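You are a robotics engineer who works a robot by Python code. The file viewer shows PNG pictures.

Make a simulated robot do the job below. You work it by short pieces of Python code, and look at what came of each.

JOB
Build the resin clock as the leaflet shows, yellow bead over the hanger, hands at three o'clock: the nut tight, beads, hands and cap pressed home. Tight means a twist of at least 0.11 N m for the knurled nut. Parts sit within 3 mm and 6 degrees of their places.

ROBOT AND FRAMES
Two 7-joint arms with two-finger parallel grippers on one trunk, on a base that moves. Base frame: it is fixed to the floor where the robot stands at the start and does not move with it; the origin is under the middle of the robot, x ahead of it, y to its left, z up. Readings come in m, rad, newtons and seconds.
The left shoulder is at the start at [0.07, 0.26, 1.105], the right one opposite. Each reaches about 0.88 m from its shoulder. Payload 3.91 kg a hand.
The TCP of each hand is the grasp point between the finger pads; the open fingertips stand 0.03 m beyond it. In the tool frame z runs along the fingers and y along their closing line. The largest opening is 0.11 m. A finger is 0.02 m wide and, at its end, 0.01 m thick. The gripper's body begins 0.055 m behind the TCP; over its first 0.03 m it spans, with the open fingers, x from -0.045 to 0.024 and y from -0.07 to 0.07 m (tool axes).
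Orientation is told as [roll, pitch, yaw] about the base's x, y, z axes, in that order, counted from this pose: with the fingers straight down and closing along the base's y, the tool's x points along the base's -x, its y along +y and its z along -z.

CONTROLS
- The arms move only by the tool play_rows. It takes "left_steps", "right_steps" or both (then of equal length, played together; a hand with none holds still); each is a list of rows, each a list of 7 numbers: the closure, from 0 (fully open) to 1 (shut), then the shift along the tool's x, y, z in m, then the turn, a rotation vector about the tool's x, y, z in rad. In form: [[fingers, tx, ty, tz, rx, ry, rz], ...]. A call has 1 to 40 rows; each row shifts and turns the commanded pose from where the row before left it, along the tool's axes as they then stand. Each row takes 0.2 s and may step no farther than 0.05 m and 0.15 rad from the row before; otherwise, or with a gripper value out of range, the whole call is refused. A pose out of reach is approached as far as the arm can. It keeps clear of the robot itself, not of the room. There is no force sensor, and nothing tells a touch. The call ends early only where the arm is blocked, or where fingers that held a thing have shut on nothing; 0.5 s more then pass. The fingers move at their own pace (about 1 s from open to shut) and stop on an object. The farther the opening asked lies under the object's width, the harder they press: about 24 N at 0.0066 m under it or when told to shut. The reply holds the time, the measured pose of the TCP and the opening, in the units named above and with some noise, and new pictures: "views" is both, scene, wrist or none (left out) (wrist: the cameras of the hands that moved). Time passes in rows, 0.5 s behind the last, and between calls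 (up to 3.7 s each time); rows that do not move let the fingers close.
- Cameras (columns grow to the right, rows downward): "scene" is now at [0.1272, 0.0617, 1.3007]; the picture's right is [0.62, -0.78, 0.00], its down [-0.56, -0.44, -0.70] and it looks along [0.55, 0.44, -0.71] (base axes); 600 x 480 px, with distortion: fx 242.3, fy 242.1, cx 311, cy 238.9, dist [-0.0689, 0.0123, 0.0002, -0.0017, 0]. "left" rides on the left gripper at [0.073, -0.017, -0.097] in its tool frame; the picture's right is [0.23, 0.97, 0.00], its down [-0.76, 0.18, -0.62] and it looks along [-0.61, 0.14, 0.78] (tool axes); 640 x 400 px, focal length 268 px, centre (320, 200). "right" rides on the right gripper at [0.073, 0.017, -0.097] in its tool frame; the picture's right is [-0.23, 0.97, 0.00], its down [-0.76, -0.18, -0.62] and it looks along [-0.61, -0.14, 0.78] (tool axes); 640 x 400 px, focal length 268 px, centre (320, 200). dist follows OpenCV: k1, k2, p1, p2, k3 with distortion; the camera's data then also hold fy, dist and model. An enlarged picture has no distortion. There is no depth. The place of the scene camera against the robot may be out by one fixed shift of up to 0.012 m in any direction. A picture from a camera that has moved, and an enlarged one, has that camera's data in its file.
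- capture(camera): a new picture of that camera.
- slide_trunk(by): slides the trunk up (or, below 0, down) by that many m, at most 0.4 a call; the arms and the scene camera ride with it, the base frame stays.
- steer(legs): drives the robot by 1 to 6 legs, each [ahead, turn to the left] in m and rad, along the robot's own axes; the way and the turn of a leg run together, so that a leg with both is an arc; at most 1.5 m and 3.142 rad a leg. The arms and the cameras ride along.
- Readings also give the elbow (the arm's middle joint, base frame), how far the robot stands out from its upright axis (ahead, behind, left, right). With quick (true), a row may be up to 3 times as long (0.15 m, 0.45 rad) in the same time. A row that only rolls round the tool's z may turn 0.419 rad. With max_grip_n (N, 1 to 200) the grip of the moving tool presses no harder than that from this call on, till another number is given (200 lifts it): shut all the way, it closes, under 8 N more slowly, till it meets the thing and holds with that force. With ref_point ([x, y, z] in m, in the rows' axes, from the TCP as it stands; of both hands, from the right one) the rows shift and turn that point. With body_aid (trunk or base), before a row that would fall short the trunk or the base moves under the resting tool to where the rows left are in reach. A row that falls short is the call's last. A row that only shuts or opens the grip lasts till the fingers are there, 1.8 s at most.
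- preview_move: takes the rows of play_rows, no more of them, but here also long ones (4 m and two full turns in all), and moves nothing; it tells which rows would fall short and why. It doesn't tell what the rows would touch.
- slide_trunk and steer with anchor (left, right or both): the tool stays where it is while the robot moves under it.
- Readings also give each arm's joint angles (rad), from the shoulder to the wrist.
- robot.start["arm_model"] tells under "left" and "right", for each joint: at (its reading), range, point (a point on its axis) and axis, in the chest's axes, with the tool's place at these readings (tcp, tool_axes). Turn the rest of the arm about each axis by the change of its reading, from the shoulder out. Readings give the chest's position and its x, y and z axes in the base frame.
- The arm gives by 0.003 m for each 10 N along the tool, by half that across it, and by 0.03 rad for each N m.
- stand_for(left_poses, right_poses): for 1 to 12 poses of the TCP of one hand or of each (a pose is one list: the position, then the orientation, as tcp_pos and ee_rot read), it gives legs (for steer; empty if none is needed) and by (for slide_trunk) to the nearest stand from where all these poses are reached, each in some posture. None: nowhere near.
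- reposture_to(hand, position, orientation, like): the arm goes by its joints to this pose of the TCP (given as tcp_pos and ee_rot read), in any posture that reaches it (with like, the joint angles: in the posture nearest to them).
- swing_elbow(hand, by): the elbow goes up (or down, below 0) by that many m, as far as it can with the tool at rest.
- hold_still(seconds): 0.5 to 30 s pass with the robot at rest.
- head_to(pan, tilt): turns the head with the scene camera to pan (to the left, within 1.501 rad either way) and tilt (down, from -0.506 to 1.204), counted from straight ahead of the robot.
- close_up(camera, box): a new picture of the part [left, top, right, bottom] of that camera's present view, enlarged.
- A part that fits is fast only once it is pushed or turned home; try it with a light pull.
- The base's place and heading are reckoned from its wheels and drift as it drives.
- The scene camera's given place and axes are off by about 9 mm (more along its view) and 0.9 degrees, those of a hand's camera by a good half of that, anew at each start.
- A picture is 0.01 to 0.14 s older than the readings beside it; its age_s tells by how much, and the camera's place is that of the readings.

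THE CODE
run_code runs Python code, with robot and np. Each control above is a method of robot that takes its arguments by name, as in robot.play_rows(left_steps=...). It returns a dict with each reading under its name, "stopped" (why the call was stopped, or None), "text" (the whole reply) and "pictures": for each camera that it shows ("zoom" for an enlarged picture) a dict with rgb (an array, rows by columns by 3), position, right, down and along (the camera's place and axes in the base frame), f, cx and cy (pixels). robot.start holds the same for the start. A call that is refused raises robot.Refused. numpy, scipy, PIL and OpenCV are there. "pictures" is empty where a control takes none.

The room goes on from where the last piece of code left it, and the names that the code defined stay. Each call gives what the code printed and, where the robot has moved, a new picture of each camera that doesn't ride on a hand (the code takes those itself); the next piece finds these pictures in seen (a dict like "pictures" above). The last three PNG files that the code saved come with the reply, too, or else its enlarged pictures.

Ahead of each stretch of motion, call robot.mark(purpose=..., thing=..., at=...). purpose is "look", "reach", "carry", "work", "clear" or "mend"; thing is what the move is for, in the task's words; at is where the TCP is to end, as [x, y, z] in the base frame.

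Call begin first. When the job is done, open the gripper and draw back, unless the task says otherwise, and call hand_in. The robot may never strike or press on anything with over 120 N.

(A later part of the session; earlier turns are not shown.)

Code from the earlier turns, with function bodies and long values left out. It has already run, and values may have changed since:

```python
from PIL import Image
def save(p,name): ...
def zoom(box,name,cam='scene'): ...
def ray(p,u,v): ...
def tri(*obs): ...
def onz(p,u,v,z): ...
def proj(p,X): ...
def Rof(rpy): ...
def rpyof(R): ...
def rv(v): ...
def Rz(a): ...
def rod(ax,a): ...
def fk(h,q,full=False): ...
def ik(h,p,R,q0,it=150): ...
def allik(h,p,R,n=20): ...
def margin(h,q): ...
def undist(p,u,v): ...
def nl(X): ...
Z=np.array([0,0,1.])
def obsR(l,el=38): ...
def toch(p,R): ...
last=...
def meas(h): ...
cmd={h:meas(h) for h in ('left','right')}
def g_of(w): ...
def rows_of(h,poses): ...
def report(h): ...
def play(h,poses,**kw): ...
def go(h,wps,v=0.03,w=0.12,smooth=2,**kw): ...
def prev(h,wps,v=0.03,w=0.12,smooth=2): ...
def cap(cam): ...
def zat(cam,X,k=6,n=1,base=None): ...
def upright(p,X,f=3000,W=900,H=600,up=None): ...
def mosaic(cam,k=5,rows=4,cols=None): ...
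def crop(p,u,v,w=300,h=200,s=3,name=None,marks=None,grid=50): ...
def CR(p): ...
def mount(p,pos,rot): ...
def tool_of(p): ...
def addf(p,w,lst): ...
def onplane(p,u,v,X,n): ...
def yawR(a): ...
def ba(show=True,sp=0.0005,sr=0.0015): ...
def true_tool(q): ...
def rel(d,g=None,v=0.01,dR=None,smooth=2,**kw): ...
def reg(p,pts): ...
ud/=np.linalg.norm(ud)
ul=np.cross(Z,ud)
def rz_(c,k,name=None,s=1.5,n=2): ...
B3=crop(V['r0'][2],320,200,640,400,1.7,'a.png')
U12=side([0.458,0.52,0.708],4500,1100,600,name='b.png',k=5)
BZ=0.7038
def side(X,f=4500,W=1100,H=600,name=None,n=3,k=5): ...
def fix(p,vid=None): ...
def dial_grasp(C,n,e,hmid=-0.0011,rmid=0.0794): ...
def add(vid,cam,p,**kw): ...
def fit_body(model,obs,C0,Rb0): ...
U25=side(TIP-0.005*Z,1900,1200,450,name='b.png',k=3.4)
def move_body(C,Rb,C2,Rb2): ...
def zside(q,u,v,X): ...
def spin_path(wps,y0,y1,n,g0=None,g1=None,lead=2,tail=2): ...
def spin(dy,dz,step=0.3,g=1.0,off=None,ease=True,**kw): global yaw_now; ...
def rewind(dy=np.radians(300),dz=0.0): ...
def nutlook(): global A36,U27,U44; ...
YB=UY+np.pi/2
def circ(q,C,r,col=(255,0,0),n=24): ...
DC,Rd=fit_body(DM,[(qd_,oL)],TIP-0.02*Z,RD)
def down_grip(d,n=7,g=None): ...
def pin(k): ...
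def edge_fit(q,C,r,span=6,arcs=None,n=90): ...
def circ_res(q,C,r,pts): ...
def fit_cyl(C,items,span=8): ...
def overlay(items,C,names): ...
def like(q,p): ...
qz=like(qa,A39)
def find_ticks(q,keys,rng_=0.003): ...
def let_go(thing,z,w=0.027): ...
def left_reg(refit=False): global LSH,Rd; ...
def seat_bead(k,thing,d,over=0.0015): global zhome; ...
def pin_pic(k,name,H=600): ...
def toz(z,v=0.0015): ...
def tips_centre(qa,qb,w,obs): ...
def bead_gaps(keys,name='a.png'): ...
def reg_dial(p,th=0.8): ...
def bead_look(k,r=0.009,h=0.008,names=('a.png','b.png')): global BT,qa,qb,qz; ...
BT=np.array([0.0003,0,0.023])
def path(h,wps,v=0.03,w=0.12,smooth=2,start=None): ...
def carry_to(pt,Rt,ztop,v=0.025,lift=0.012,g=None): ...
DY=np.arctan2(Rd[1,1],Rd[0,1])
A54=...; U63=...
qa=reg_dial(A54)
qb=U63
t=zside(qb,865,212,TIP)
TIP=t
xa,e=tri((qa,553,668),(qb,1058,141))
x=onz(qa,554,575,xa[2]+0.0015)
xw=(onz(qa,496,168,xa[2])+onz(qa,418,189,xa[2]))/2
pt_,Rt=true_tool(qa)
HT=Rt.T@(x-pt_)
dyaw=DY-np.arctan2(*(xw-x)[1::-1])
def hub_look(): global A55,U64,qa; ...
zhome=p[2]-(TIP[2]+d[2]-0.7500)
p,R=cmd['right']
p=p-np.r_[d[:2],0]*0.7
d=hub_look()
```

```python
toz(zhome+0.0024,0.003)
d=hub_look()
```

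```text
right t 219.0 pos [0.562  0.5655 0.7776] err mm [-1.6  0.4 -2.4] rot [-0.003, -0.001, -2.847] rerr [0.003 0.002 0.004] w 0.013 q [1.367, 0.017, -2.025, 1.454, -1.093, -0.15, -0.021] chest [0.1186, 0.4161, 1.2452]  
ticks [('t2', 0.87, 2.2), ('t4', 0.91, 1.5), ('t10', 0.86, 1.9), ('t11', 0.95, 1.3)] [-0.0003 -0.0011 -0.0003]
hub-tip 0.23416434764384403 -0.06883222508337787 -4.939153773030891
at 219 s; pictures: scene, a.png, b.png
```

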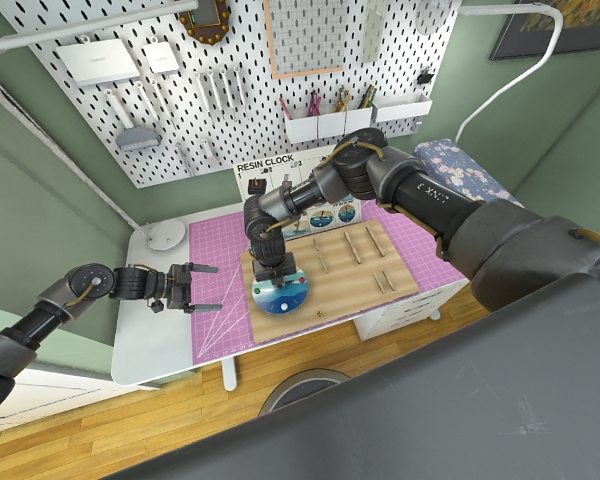

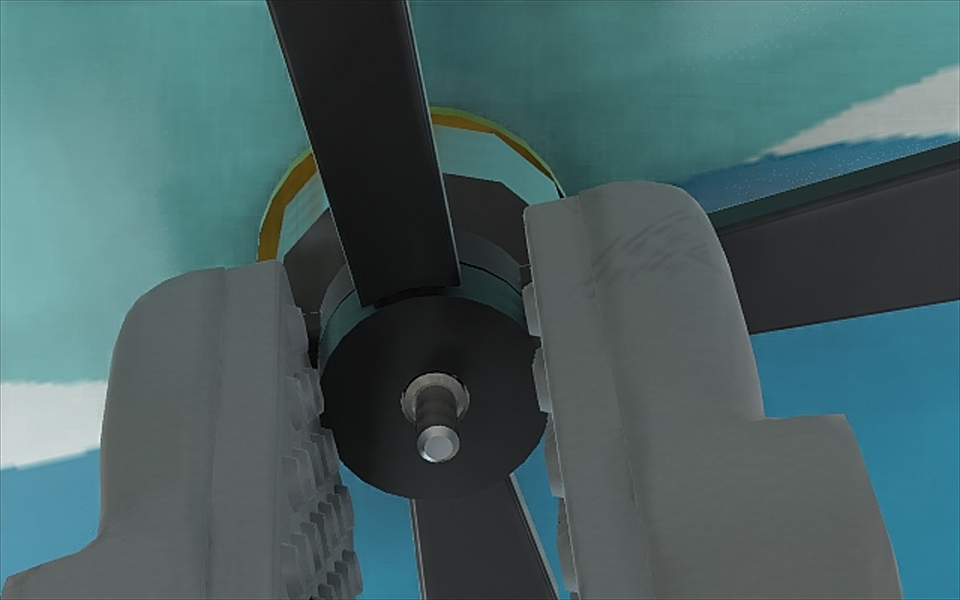

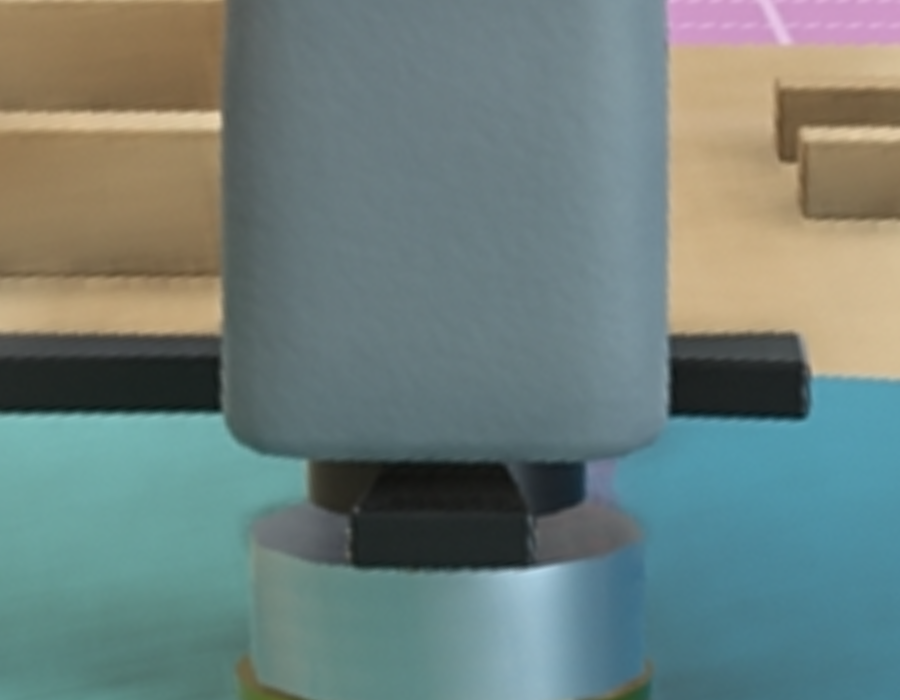

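```python
let_go('minute hand',zhome+0.0008,0.022)
CAP=onz(fix(B3,'r0'),262,435,BZ+0.008)
robot.mark(purpose='reach',thing='cap',at=[CAP[0],CAP[1],BZ+0.032])
go('right',carry_to(np.r_[CAP[:2]+0.001*ud[:2],BZ+0.05],yawR(YB),0.80,0.03),w=0.14,smooth=3)
left_reg(True)
A56=rz_((335,125),4,'a.png');U66=side(CAP+0.008*Z,6000,900,600,name='b.png',k=6);U67=side(TIP-0.008*Z,6500,900,700,name='c.png',k=6)
print(np.linalg.norm(U12['position']-CAP)/4500*134,np.linalg.norm(U25['position']-CAP)/1900*np.array([61,32/0.97]))
```

```text
right t 220.1 pos [0.5622 0.5646 0.7776] err mm [-1.4 -0.5 -0.8] rot [-0.003, -0.001, -2.849] rerr [0.003 0.002 0.002] w 0.0219 q [1.365, 0.017, -2.025, 1.45, -1.091, -0.15, -0.024] chest [0.1182, 0.4159, 1.2455]  
right t 224.5 pos [0.4852 0.4408 0.7519] err mm [-2.   1.3 -1.9] rot [0.001, -0.002, 1.92] rerr [0.002 0.002 0.004] w 0.0219 q [1.23, 0.253, -2.035, 1.923, -1.154, -0.494, 1.691] chest [0.1179, 0.4146, 1.2449]  
left 6 [-0.59  0.16 -0.91] 0.16
left 6 [0.   0.   0.24] 0.16
0.012958289498114683 [0.0141 0.0076]
at 224 s; pictures: scene, a.png, b.png, c.png
```

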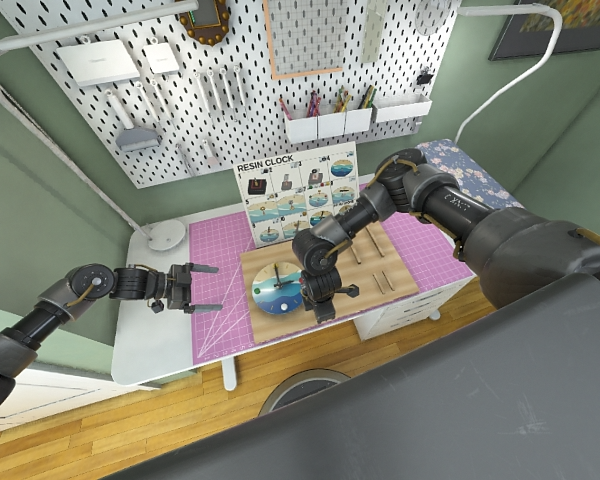

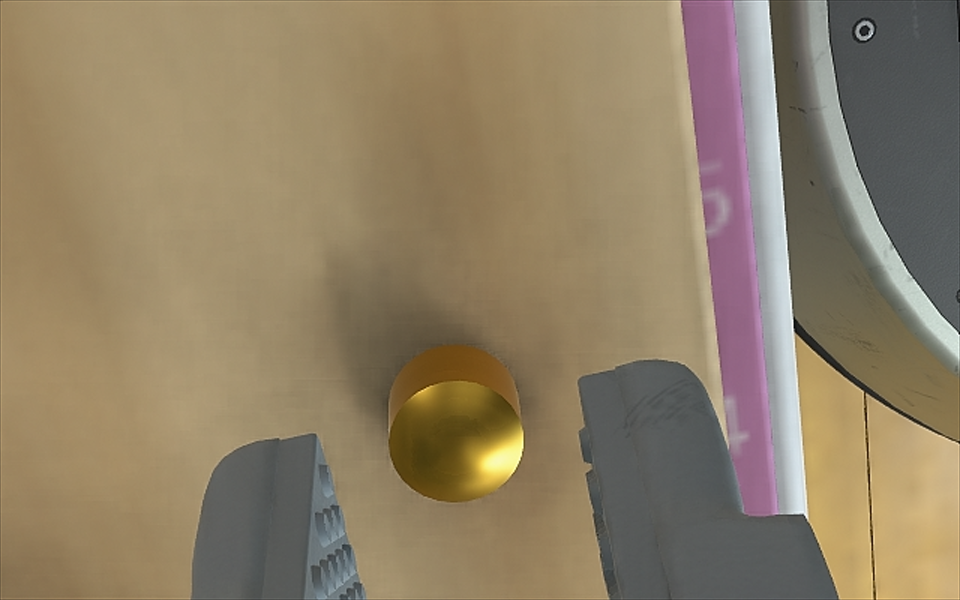

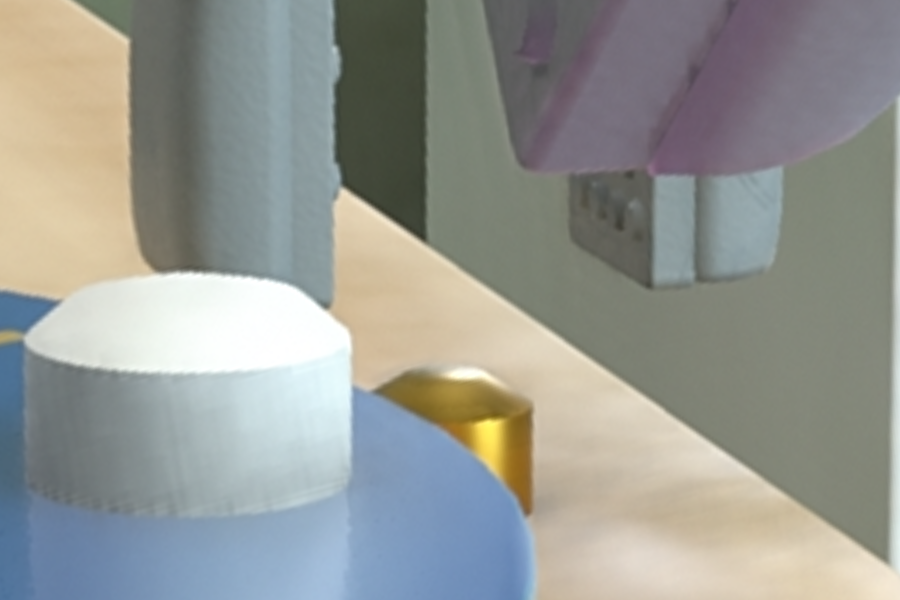

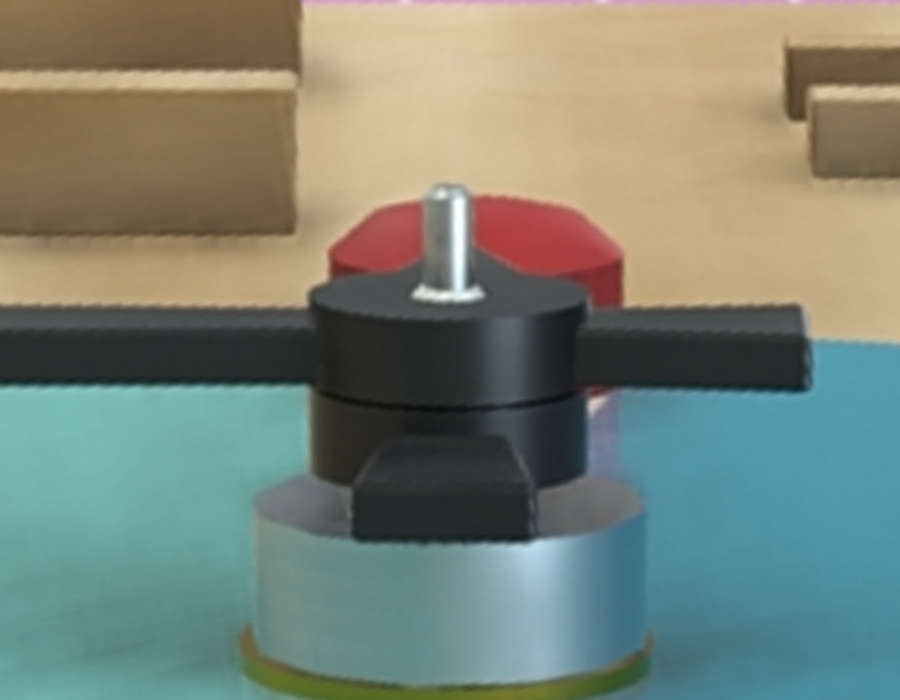

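```python
t=zside(U67,448,186,TIP);print(t-TIP);TIP=t
qa=reg(A56,[(CAP,456,441)]);qb=reg(U66,[(CAP,447,404)])
c=tips_centre(qa,qb,0.0219,[(-1,1,654,289),(-1,-1,333,308)]);print(c,(c-CAP)*1e3)
down_grip(np.r_[CAP[:2]-c[:2],BZ+0.002-c[2]])
def cap_look(names=('a.png','b.png'),r=0.0065,h=0.008):
    global qa,qz,qb,BT
    qa=reg_dial(rz_((330,90),2.1,None,1.7));qz=like(qa,rz_((338,150),6,n=3));qb=side(TIP+0.001*Z,6500,900,700,k=6)
    pt_,Rt=true_tool(qa);it=[(qz,0,r,[(40,140),(220,320)]),(qz,-h,r,[(220,320)]),(qb,-h,r,[(5,175)])]
    x=fit_cyl(pt_+Rt@BT,it,14);overlay(it,x,names);d=x-TIP;BT=Rt.T@(x-pt_)
    print('cap-tip ud %.2f ul %.2f  bottom above tip %.2f'%(d@ud*1e3,d@ul*1e3,(d[2]-h)*1e3),'in tool',BT*1e3);return d
if last['right_width']>0.010 and not last['stopped']:
    robot.mark(purpose='carry',thing='cap',at=[TIP[0],TIP[1],0.782])
    go('right',carry_to(TIP+Z*0.0375+0.002*ud-0.0005*ul,yawR(YB),0.803,0.025),smooth=3,max_grip_n=200)
    left_reg();BT=np.array([0,0,0.0235]);d=cap_look();d=cap_look()
```

```text
[0.0001 0.     0.0003]
dz 0.5822397024466963
[0.4855 0.4398 0.7216] [-0.7925  0.6918  9.8254]
right t 226.6 pos [0.4874 0.4399 0.7375] err mm [-0.6  1.1 -0.5] rot [0.001, -0.002, 1.92] rerr [0.002 0.002 0.004] w 0.0125 q [1.199, 0.258, -2.042, 1.88, -1.124, -0.51, 1.639] chest [0.1178, 0.4146, 1.2449]  
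right t 229.7 pos [0.5627 0.5644 0.7923] err mm [-1.3 -0.3 -0.8] rot [0.002, -0.002, 1.92] rerr [0.001 0.003 0.004] w 0.0121 q [1.349, 0.045, -1.932, 1.471, -1.18, -0.183, 1.48] chest [0.1189, 0.4164, 1.2444]  
left 5 [ 0.08 -0.08  0.  ] 0.17
left 5 [-0.01  0.01  0.  ] 0.14
ticks [('t1', 0.92, 0.8), ('t2', 0.86, 1.2), ('t5', 0.96, 1.1), ('t7', 0.94, 0.6)] [ 0.0006 -0.0001 -0.0004]
cyl [44, 24, 21] med 0.015
cap-tip ud 0.50 ul -0.73  bottom above tip 3.23 in tool [-0.6571  0.0303 24.1922]
ticks [('t1', 0.92, 0.8), ('t2', 0.86, 1.2), ('t5', 0.96, 1.1), ('t7', 0.94, 0.6)] [ 0.0006 -0.0001 -0.0004]
cyl [44, 24, 31] med 0.017
cap-tip ud 0.49 ul -0.72  bottom above tip 3.21 in tool [-0.6667  0.0329 24.2107]
at 230 s; pictures: scene, a.png, b.png
```

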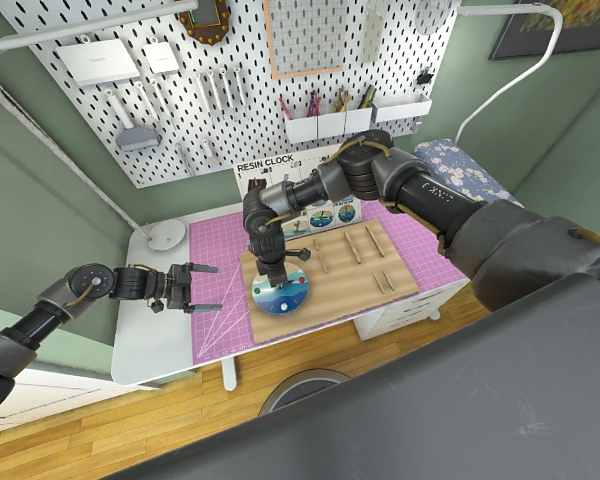

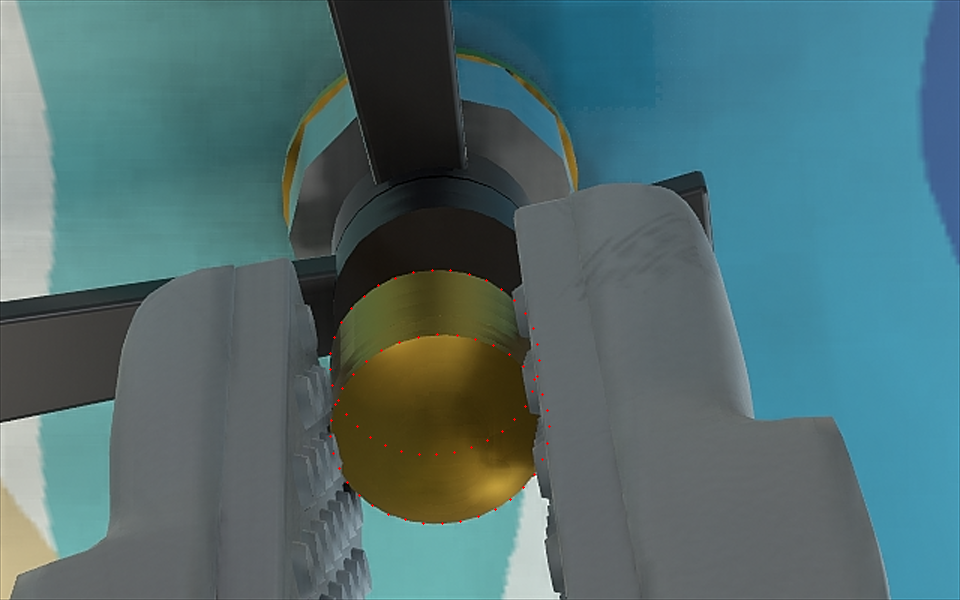

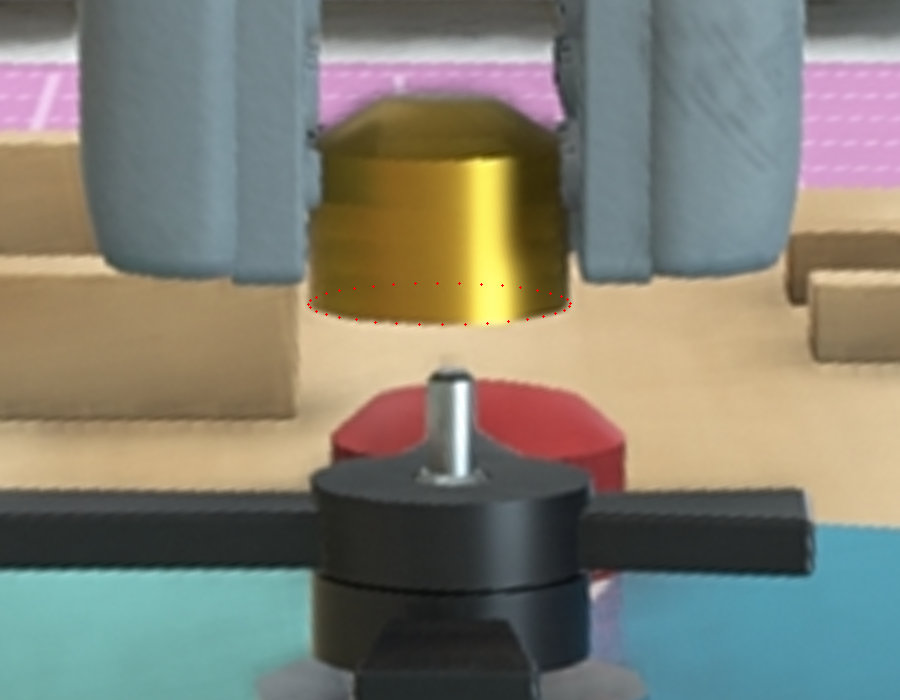

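```python
C=TIP-0.0054*Z;e=edge_fit(qz,C,0.007,8,[(225,315)]);print('hub edge check mm',np.median(circ_res(qz,C,0.007,e)),len(e),proj(qz,C-0.007*ul))
p,R=cmd['right'];p=p-np.r_[d[:2],0]*0.7
go('right',[(p-(d[2]-0.008-0.0004)*Z,None,None)],v=0.002)
d=cap_look()
```

```text
hub edge check mm -0.0662274597894934 20 [417.8118 210.5244]
right t 230.6 pos [0.5611 0.5653 0.7893] err mm [-2.4  0.2 -1. ] rot [0.002, -0.002, 1.92] rerr [0.001 0.003 0.004] w 0.0121 q [1.344, 0.042, -1.934, 1.468, -1.176, -0.187, 1.478] chest [0.1188, 0.4165, 1.2444]  
ticks [('t1', 0.92, 0.2), ('t2', 0.87, 1.0), ('t5', 0.96, 0.8), ('t7', 0.94, 0.6)] [-0.0003  0.0003 -0.0003]
cyl [44, 24, 30] med 0.02
cap-tip ud -0.61 ul 0.11  bottom above tip 0.43 in tool [-0.7025  0.0177 24.2705]
at 231 s; pictures: scene, a.png, b.png
```

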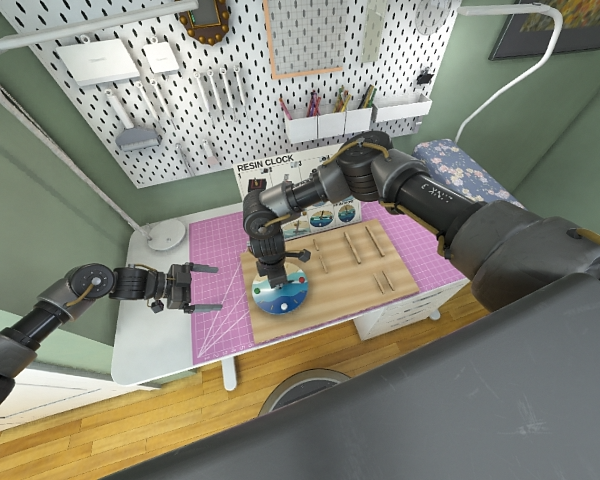

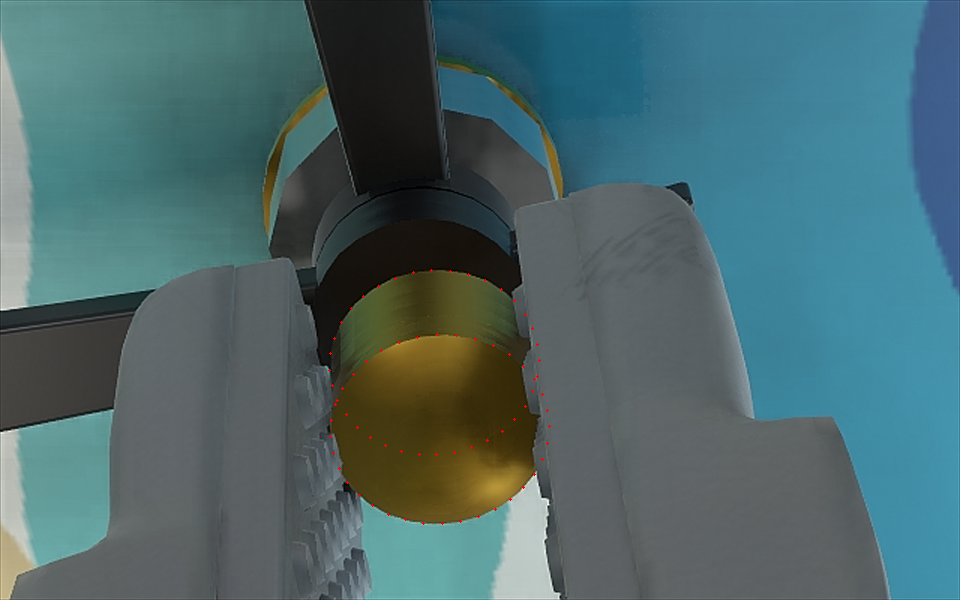

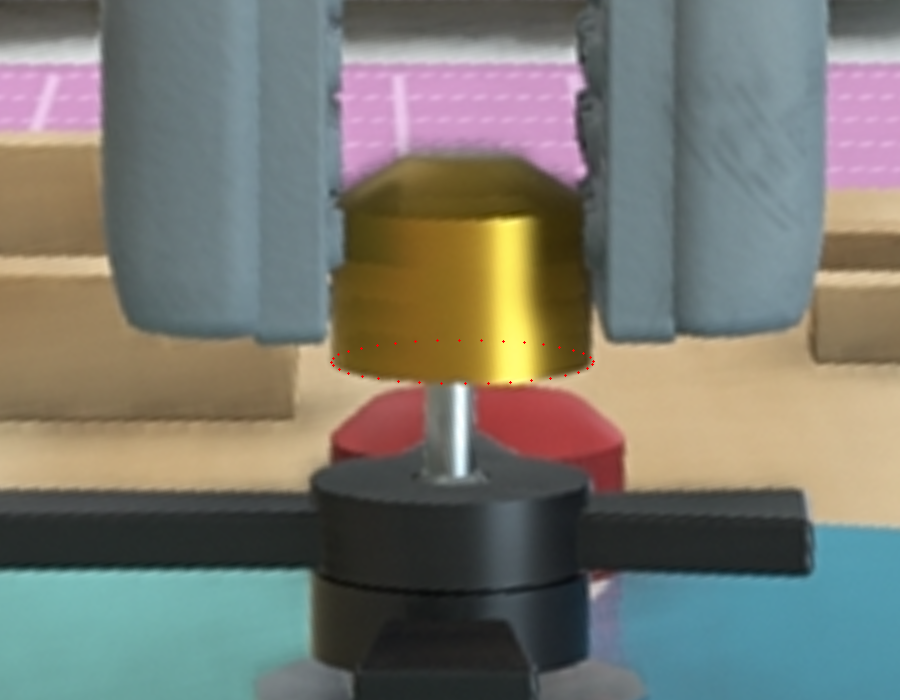

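```python
robot.mark(purpose='work',thing='cap',at=[TIP[0],TIP[1],0.782])
p,R=cmd['right'];p=p-np.r_[d[:2],0]*0.5;zhome=p[2]-(d[2]-0.008+0.005)
go('right',[(p-0.0002*Z,None,None),(np.r_[p[:2],zhome+0.002],None,None)],v=0.0015,smooth=1)
d=cap_look()
```

```text
right t 231.6 pos [0.5619 0.5656 0.786 ] err mm [-1.9  0.5 -0.8] rot [0.002, -0.002, 1.92] rerr [0.001 0.003 0.004] w 0.0121 q [1.339, 0.04, -1.936, 1.457, -1.173, -0.188, 1.471] chest [0.1189, 0.4165, 1.2444]  
ticks [('t1', 0.93, 0.3), ('t2', 0.86, 0.5), ('t5', 0.96, 0.6), ('t7', 0.93, 0.3)] [-0.0003 -0.0002 -0.0006]
cyl [43, 24, 32] med 0.032
cap-tip ud -0.21 ul 0.28  bottom above tip -2.63 in tool [-0.6774  0.044  24.2011]
at 232 s; pictures: scene, a.png, b.png
```

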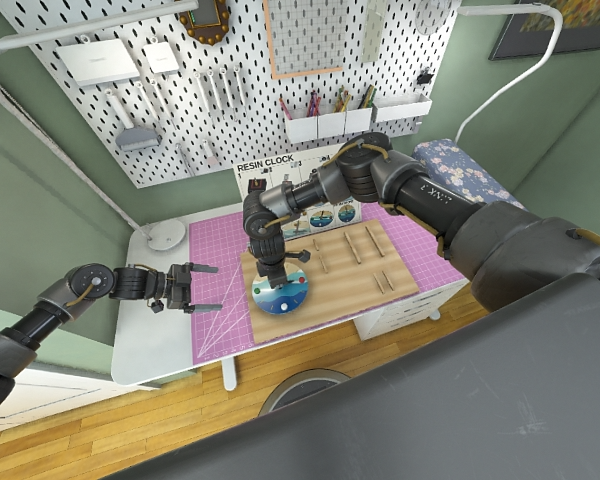

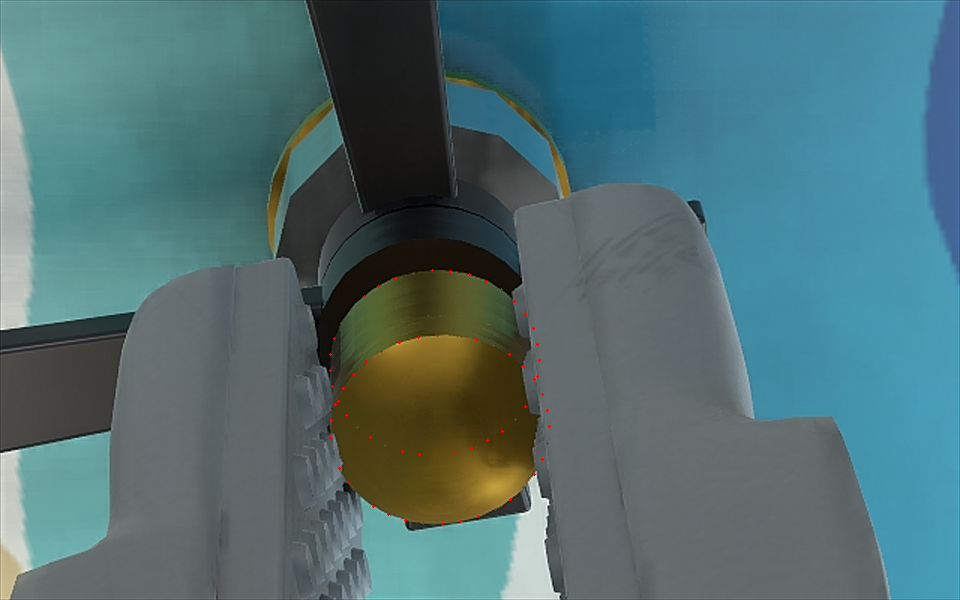

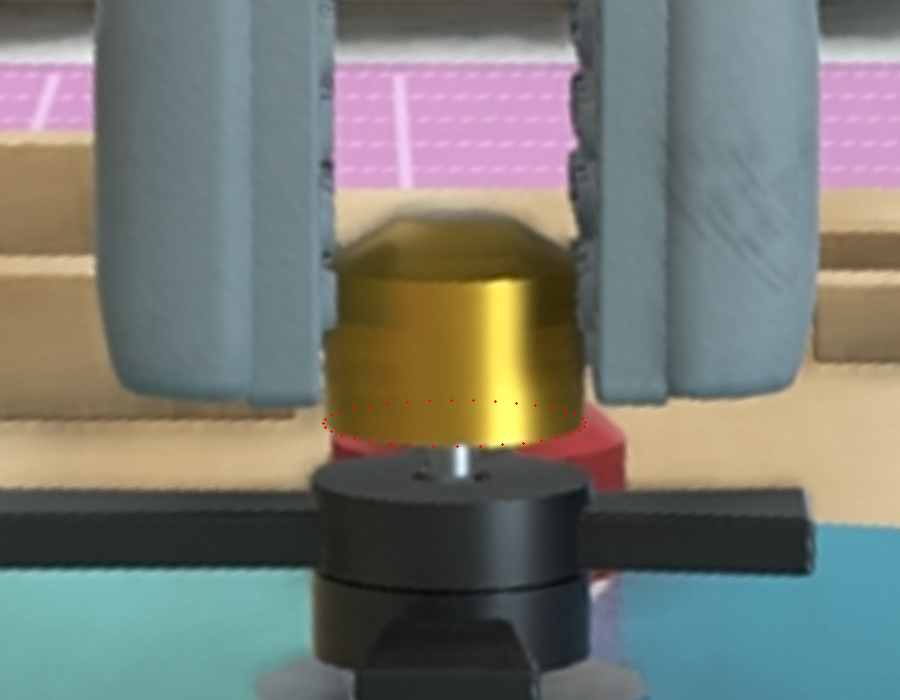

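```python
zhome-=0.0004
toz(zhome-0.005);side(TIP-0.003*Z,6500,900,700,name='a.png',k=6);Aa=rz_((338,150),6)
toz(zhome+0.0024,0.003);side(TIP-0.003*Z,6500,900,700,name='b.png',k=6);Ab=rz_((338,150),6)
Image.fromarray(np.hstack([Aa['rgb'][:,200:700],Ab['rgb'][:,200:700]])).save('c.png')
```

```text
right t 232.9 pos [0.5627 0.5658 0.7828] err mm [-1.1  0.7  3.4] rot [0.001, -0.002, 1.92] rerr [0.002 0.002 0.004] w 0.0121 q [1.332, 0.038, -1.939, 1.445, -1.168, -0.19, 1.463] chest [0.1168, 0.415, 1.2447]  
right t 233.9 pos [0.5603 0.5658 0.7838] err mm [-3.5  0.7 -3. ] rot [0.002, -0.002, 1.92] rerr [0.001 0.003 0.004] w 0.0121 q [1.333, 0.04, -1.934, 1.457, -1.173, -0.194, 1.471] chest [0.1199, 0.4169, 1.2453]
at 234 s; pictures: scene, a.png, b.png, c.png
```

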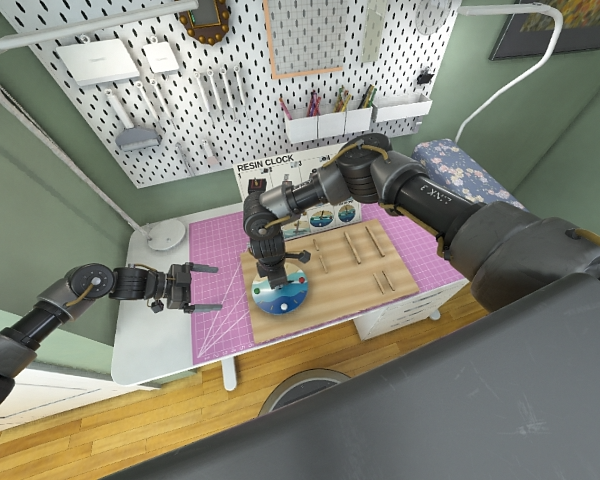

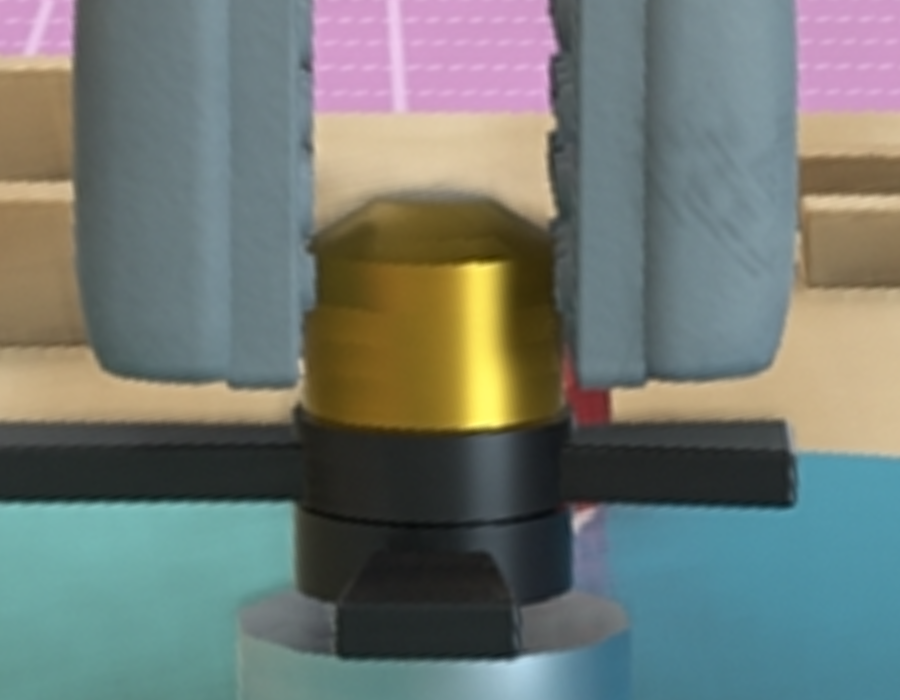

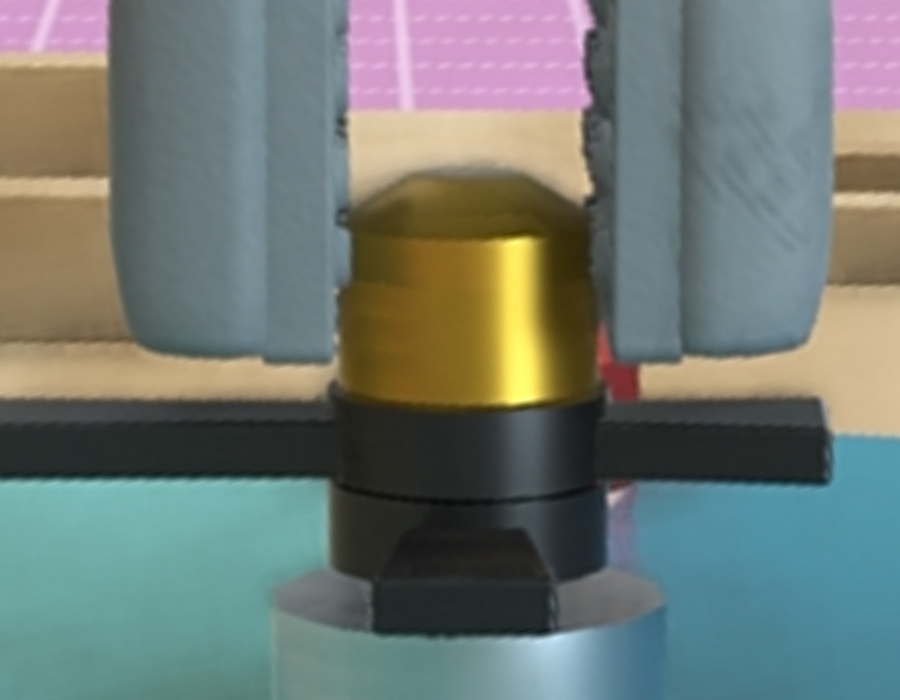

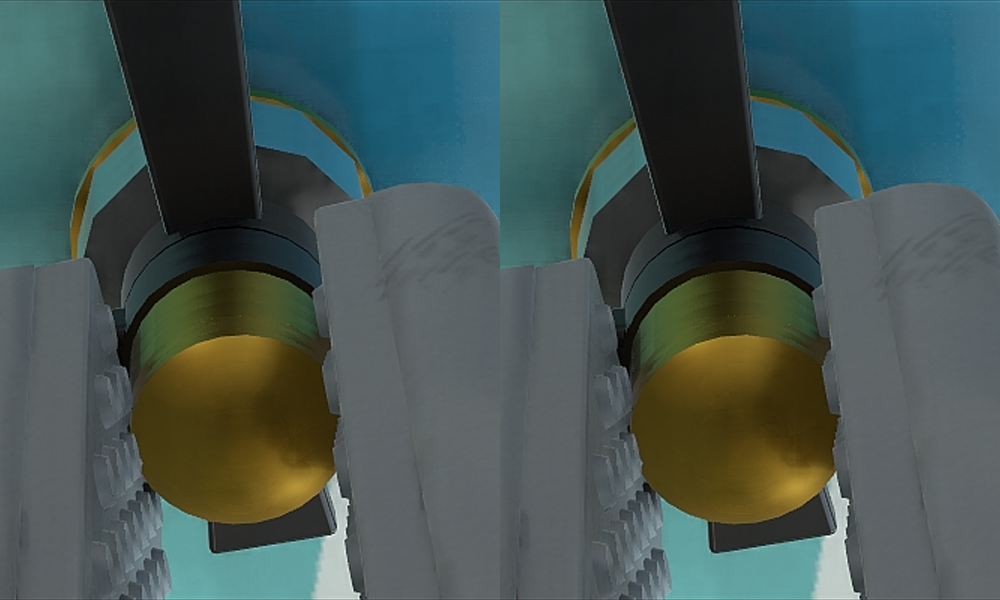

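```python
print(cmd['right'][0], zhome)
let_go('cap', zhome+0.0008, 0.03)
p=cmd['right'][0].copy()
pe=p+0.11*Z-0.05*ud-0.04*ul
robot.mark(purpose='clear',thing='resin clock',at=[float(v) for v in pe])
r=go('right',[(p+0.03*Z,None,None,0.015),(pe,None,0.0)],smooth=3)
try: print(r['text'][:900])
except Exception as e: print(r)
```

```text
[0.5638 0.5651 0.7868] 0.7844308493298919
right t 234.7 pos [0.5606 0.5662 0.7839] err mm [-3.2  1.1 -1.3] rot [0.002, -0.002, 1.92] rerr [0.001 0.003 0.004] w 0.03 q [1.333, 0.038, -1.934, 1.452, -1.171, -0.192, 1.468] chest [0.1195, 0.4167, 1.2455]  
right t 236.8 pos [0.5287 0.5108 0.895 ] err mm [-1.6  0.3 -0.2] rot [-0.001, -0.002, 1.918] rerr [ 0.002 -0.     0.002] w 0.11 q [1.602, 0.147, -1.948, 1.963, -1.213, -0.113, 1.841] chest [0.1185, 0.4157, 1.2456]  
time_s: 236.8
left_tcp_pos: [0.5135, 0.7541, 0.8081]
left_ee_rot: [0.004, -0.912, -1.223]
left_width: 0.1101
left_joint angles: [0.831, 0.696, -1.199, 1.459, -0.906, 0.283, 0.487]
left_elbow: [0.2132, 0.9783, 1.0457]
right_tcp_pos: [0.5287, 0.5108, 0.895]
right_ee_rot: [-0.001, -0.002, 1.918]
right_width: 0.11
right_joint angles: [1.602, 0.147, -1.948, 1.963, -1.213, -0.113, 1.841]
right_elbow: [0.6418, 0.3243, 1.2473]
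right joints allow a turn about the tool's z of: [1.222, -4.887]
trunk travel left (down, up): [-0.755, 0.185]
robot x, y, heading: [0.1159, 0.4151, 0.4]
stands out: [0.567, 0.284, 0.561, 0.359]
chest position: [0.1185, 0.4157, 1.2456]
chest axes: [[0.9217, 0.3879, -0.0001], [-0.3879, 0.9217, -0.0003], [0.0, 0.0003, 1.0]]
head pan, tilt: [-0.353, 0.948]
at 237 s; pictures: scene
```

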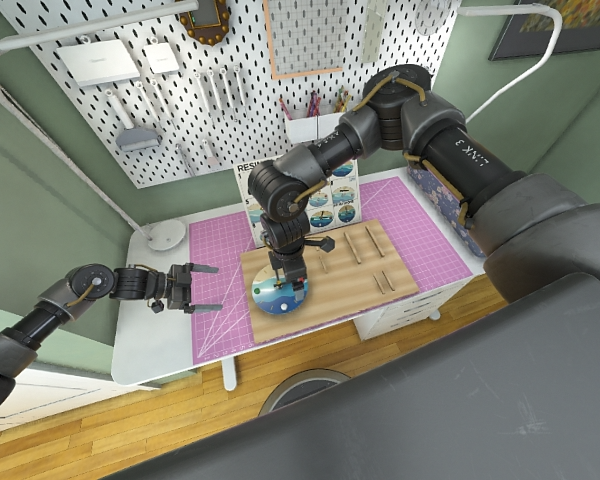

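```python
left_reg(True)
bead_gaps(['p9','p6','p3','p12'],'a.png')
side(TIP-0.02*Z,1900,1200,450,name='b.png',k=3.4)
save(cap('right'),'c.png')
```

```text
left 5 [-0.2  -0.06  0.07] 0.19
left 5 [ 0.03 -0.    0.44] 0.15
['t4', 't7', 't8', 't10', 't11'] [ 0.01  0.03 -1.22 -0.15 -0.28] 0.2
at 237 s; pictures: a.png, b.png, c.png
```

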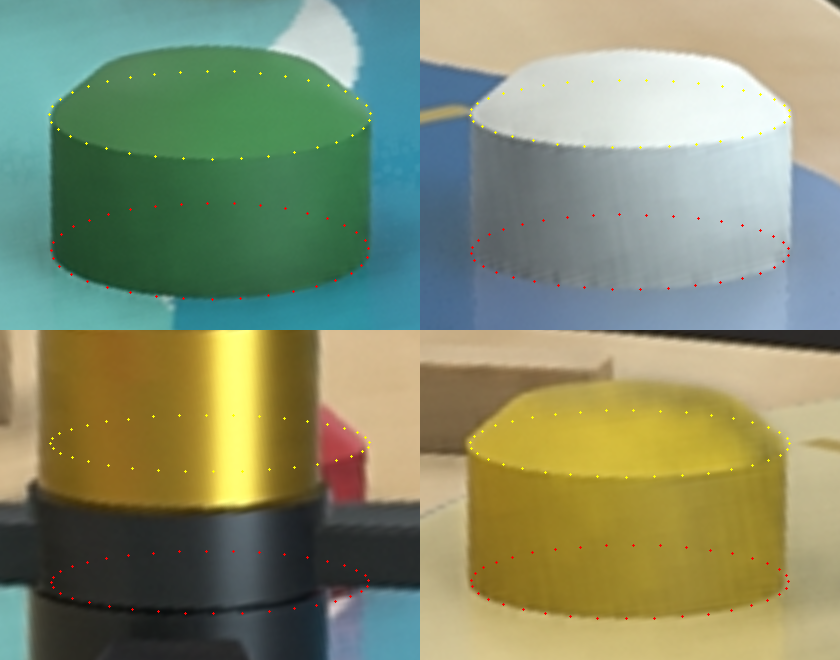

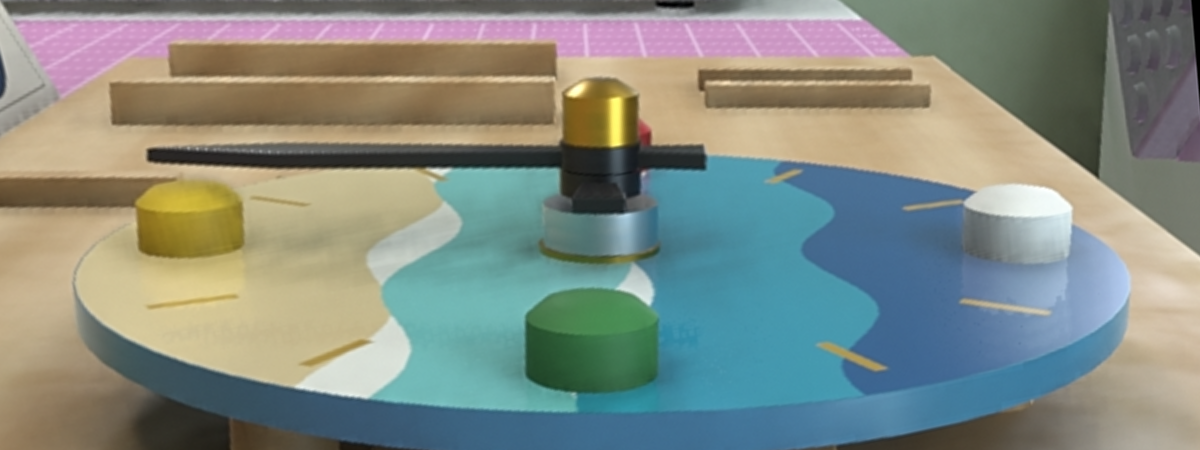

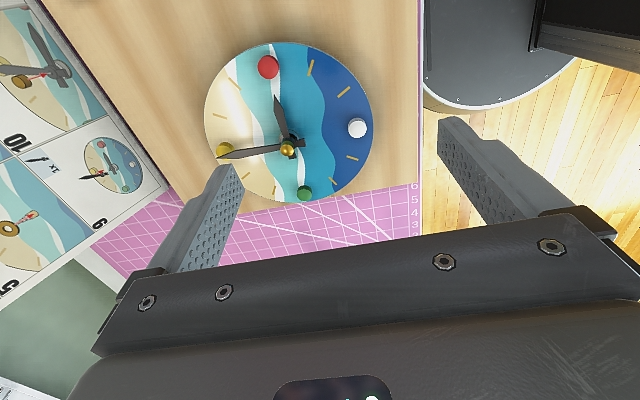

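```python
r=robot.close_up(camera='right',box=[180,30,400,215])
from PIL import Image
Image.fromarray(r['pictures']['zoom']['rgb']).save('d.png')
r=robot.close_up(camera='right',box=[0,10,180,220])
Image.fromarray(r['pictures']['zoom']['rgb']).save('e.png')
```

```text
at 237 s; pictures: d.png, e.png
```

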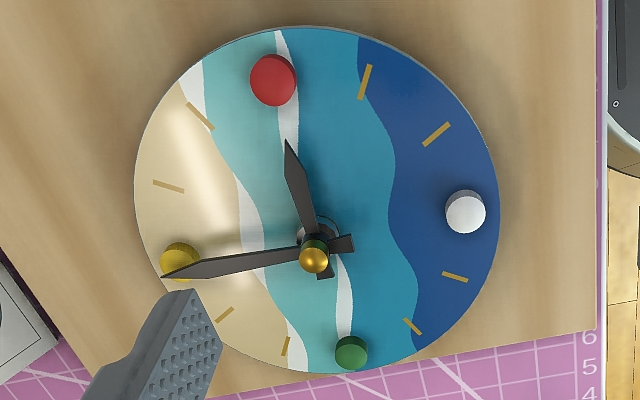

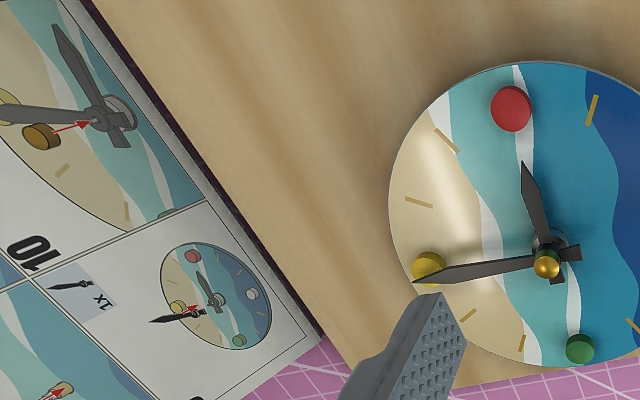

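Request:
hand_in()

```text
Handed in.
```

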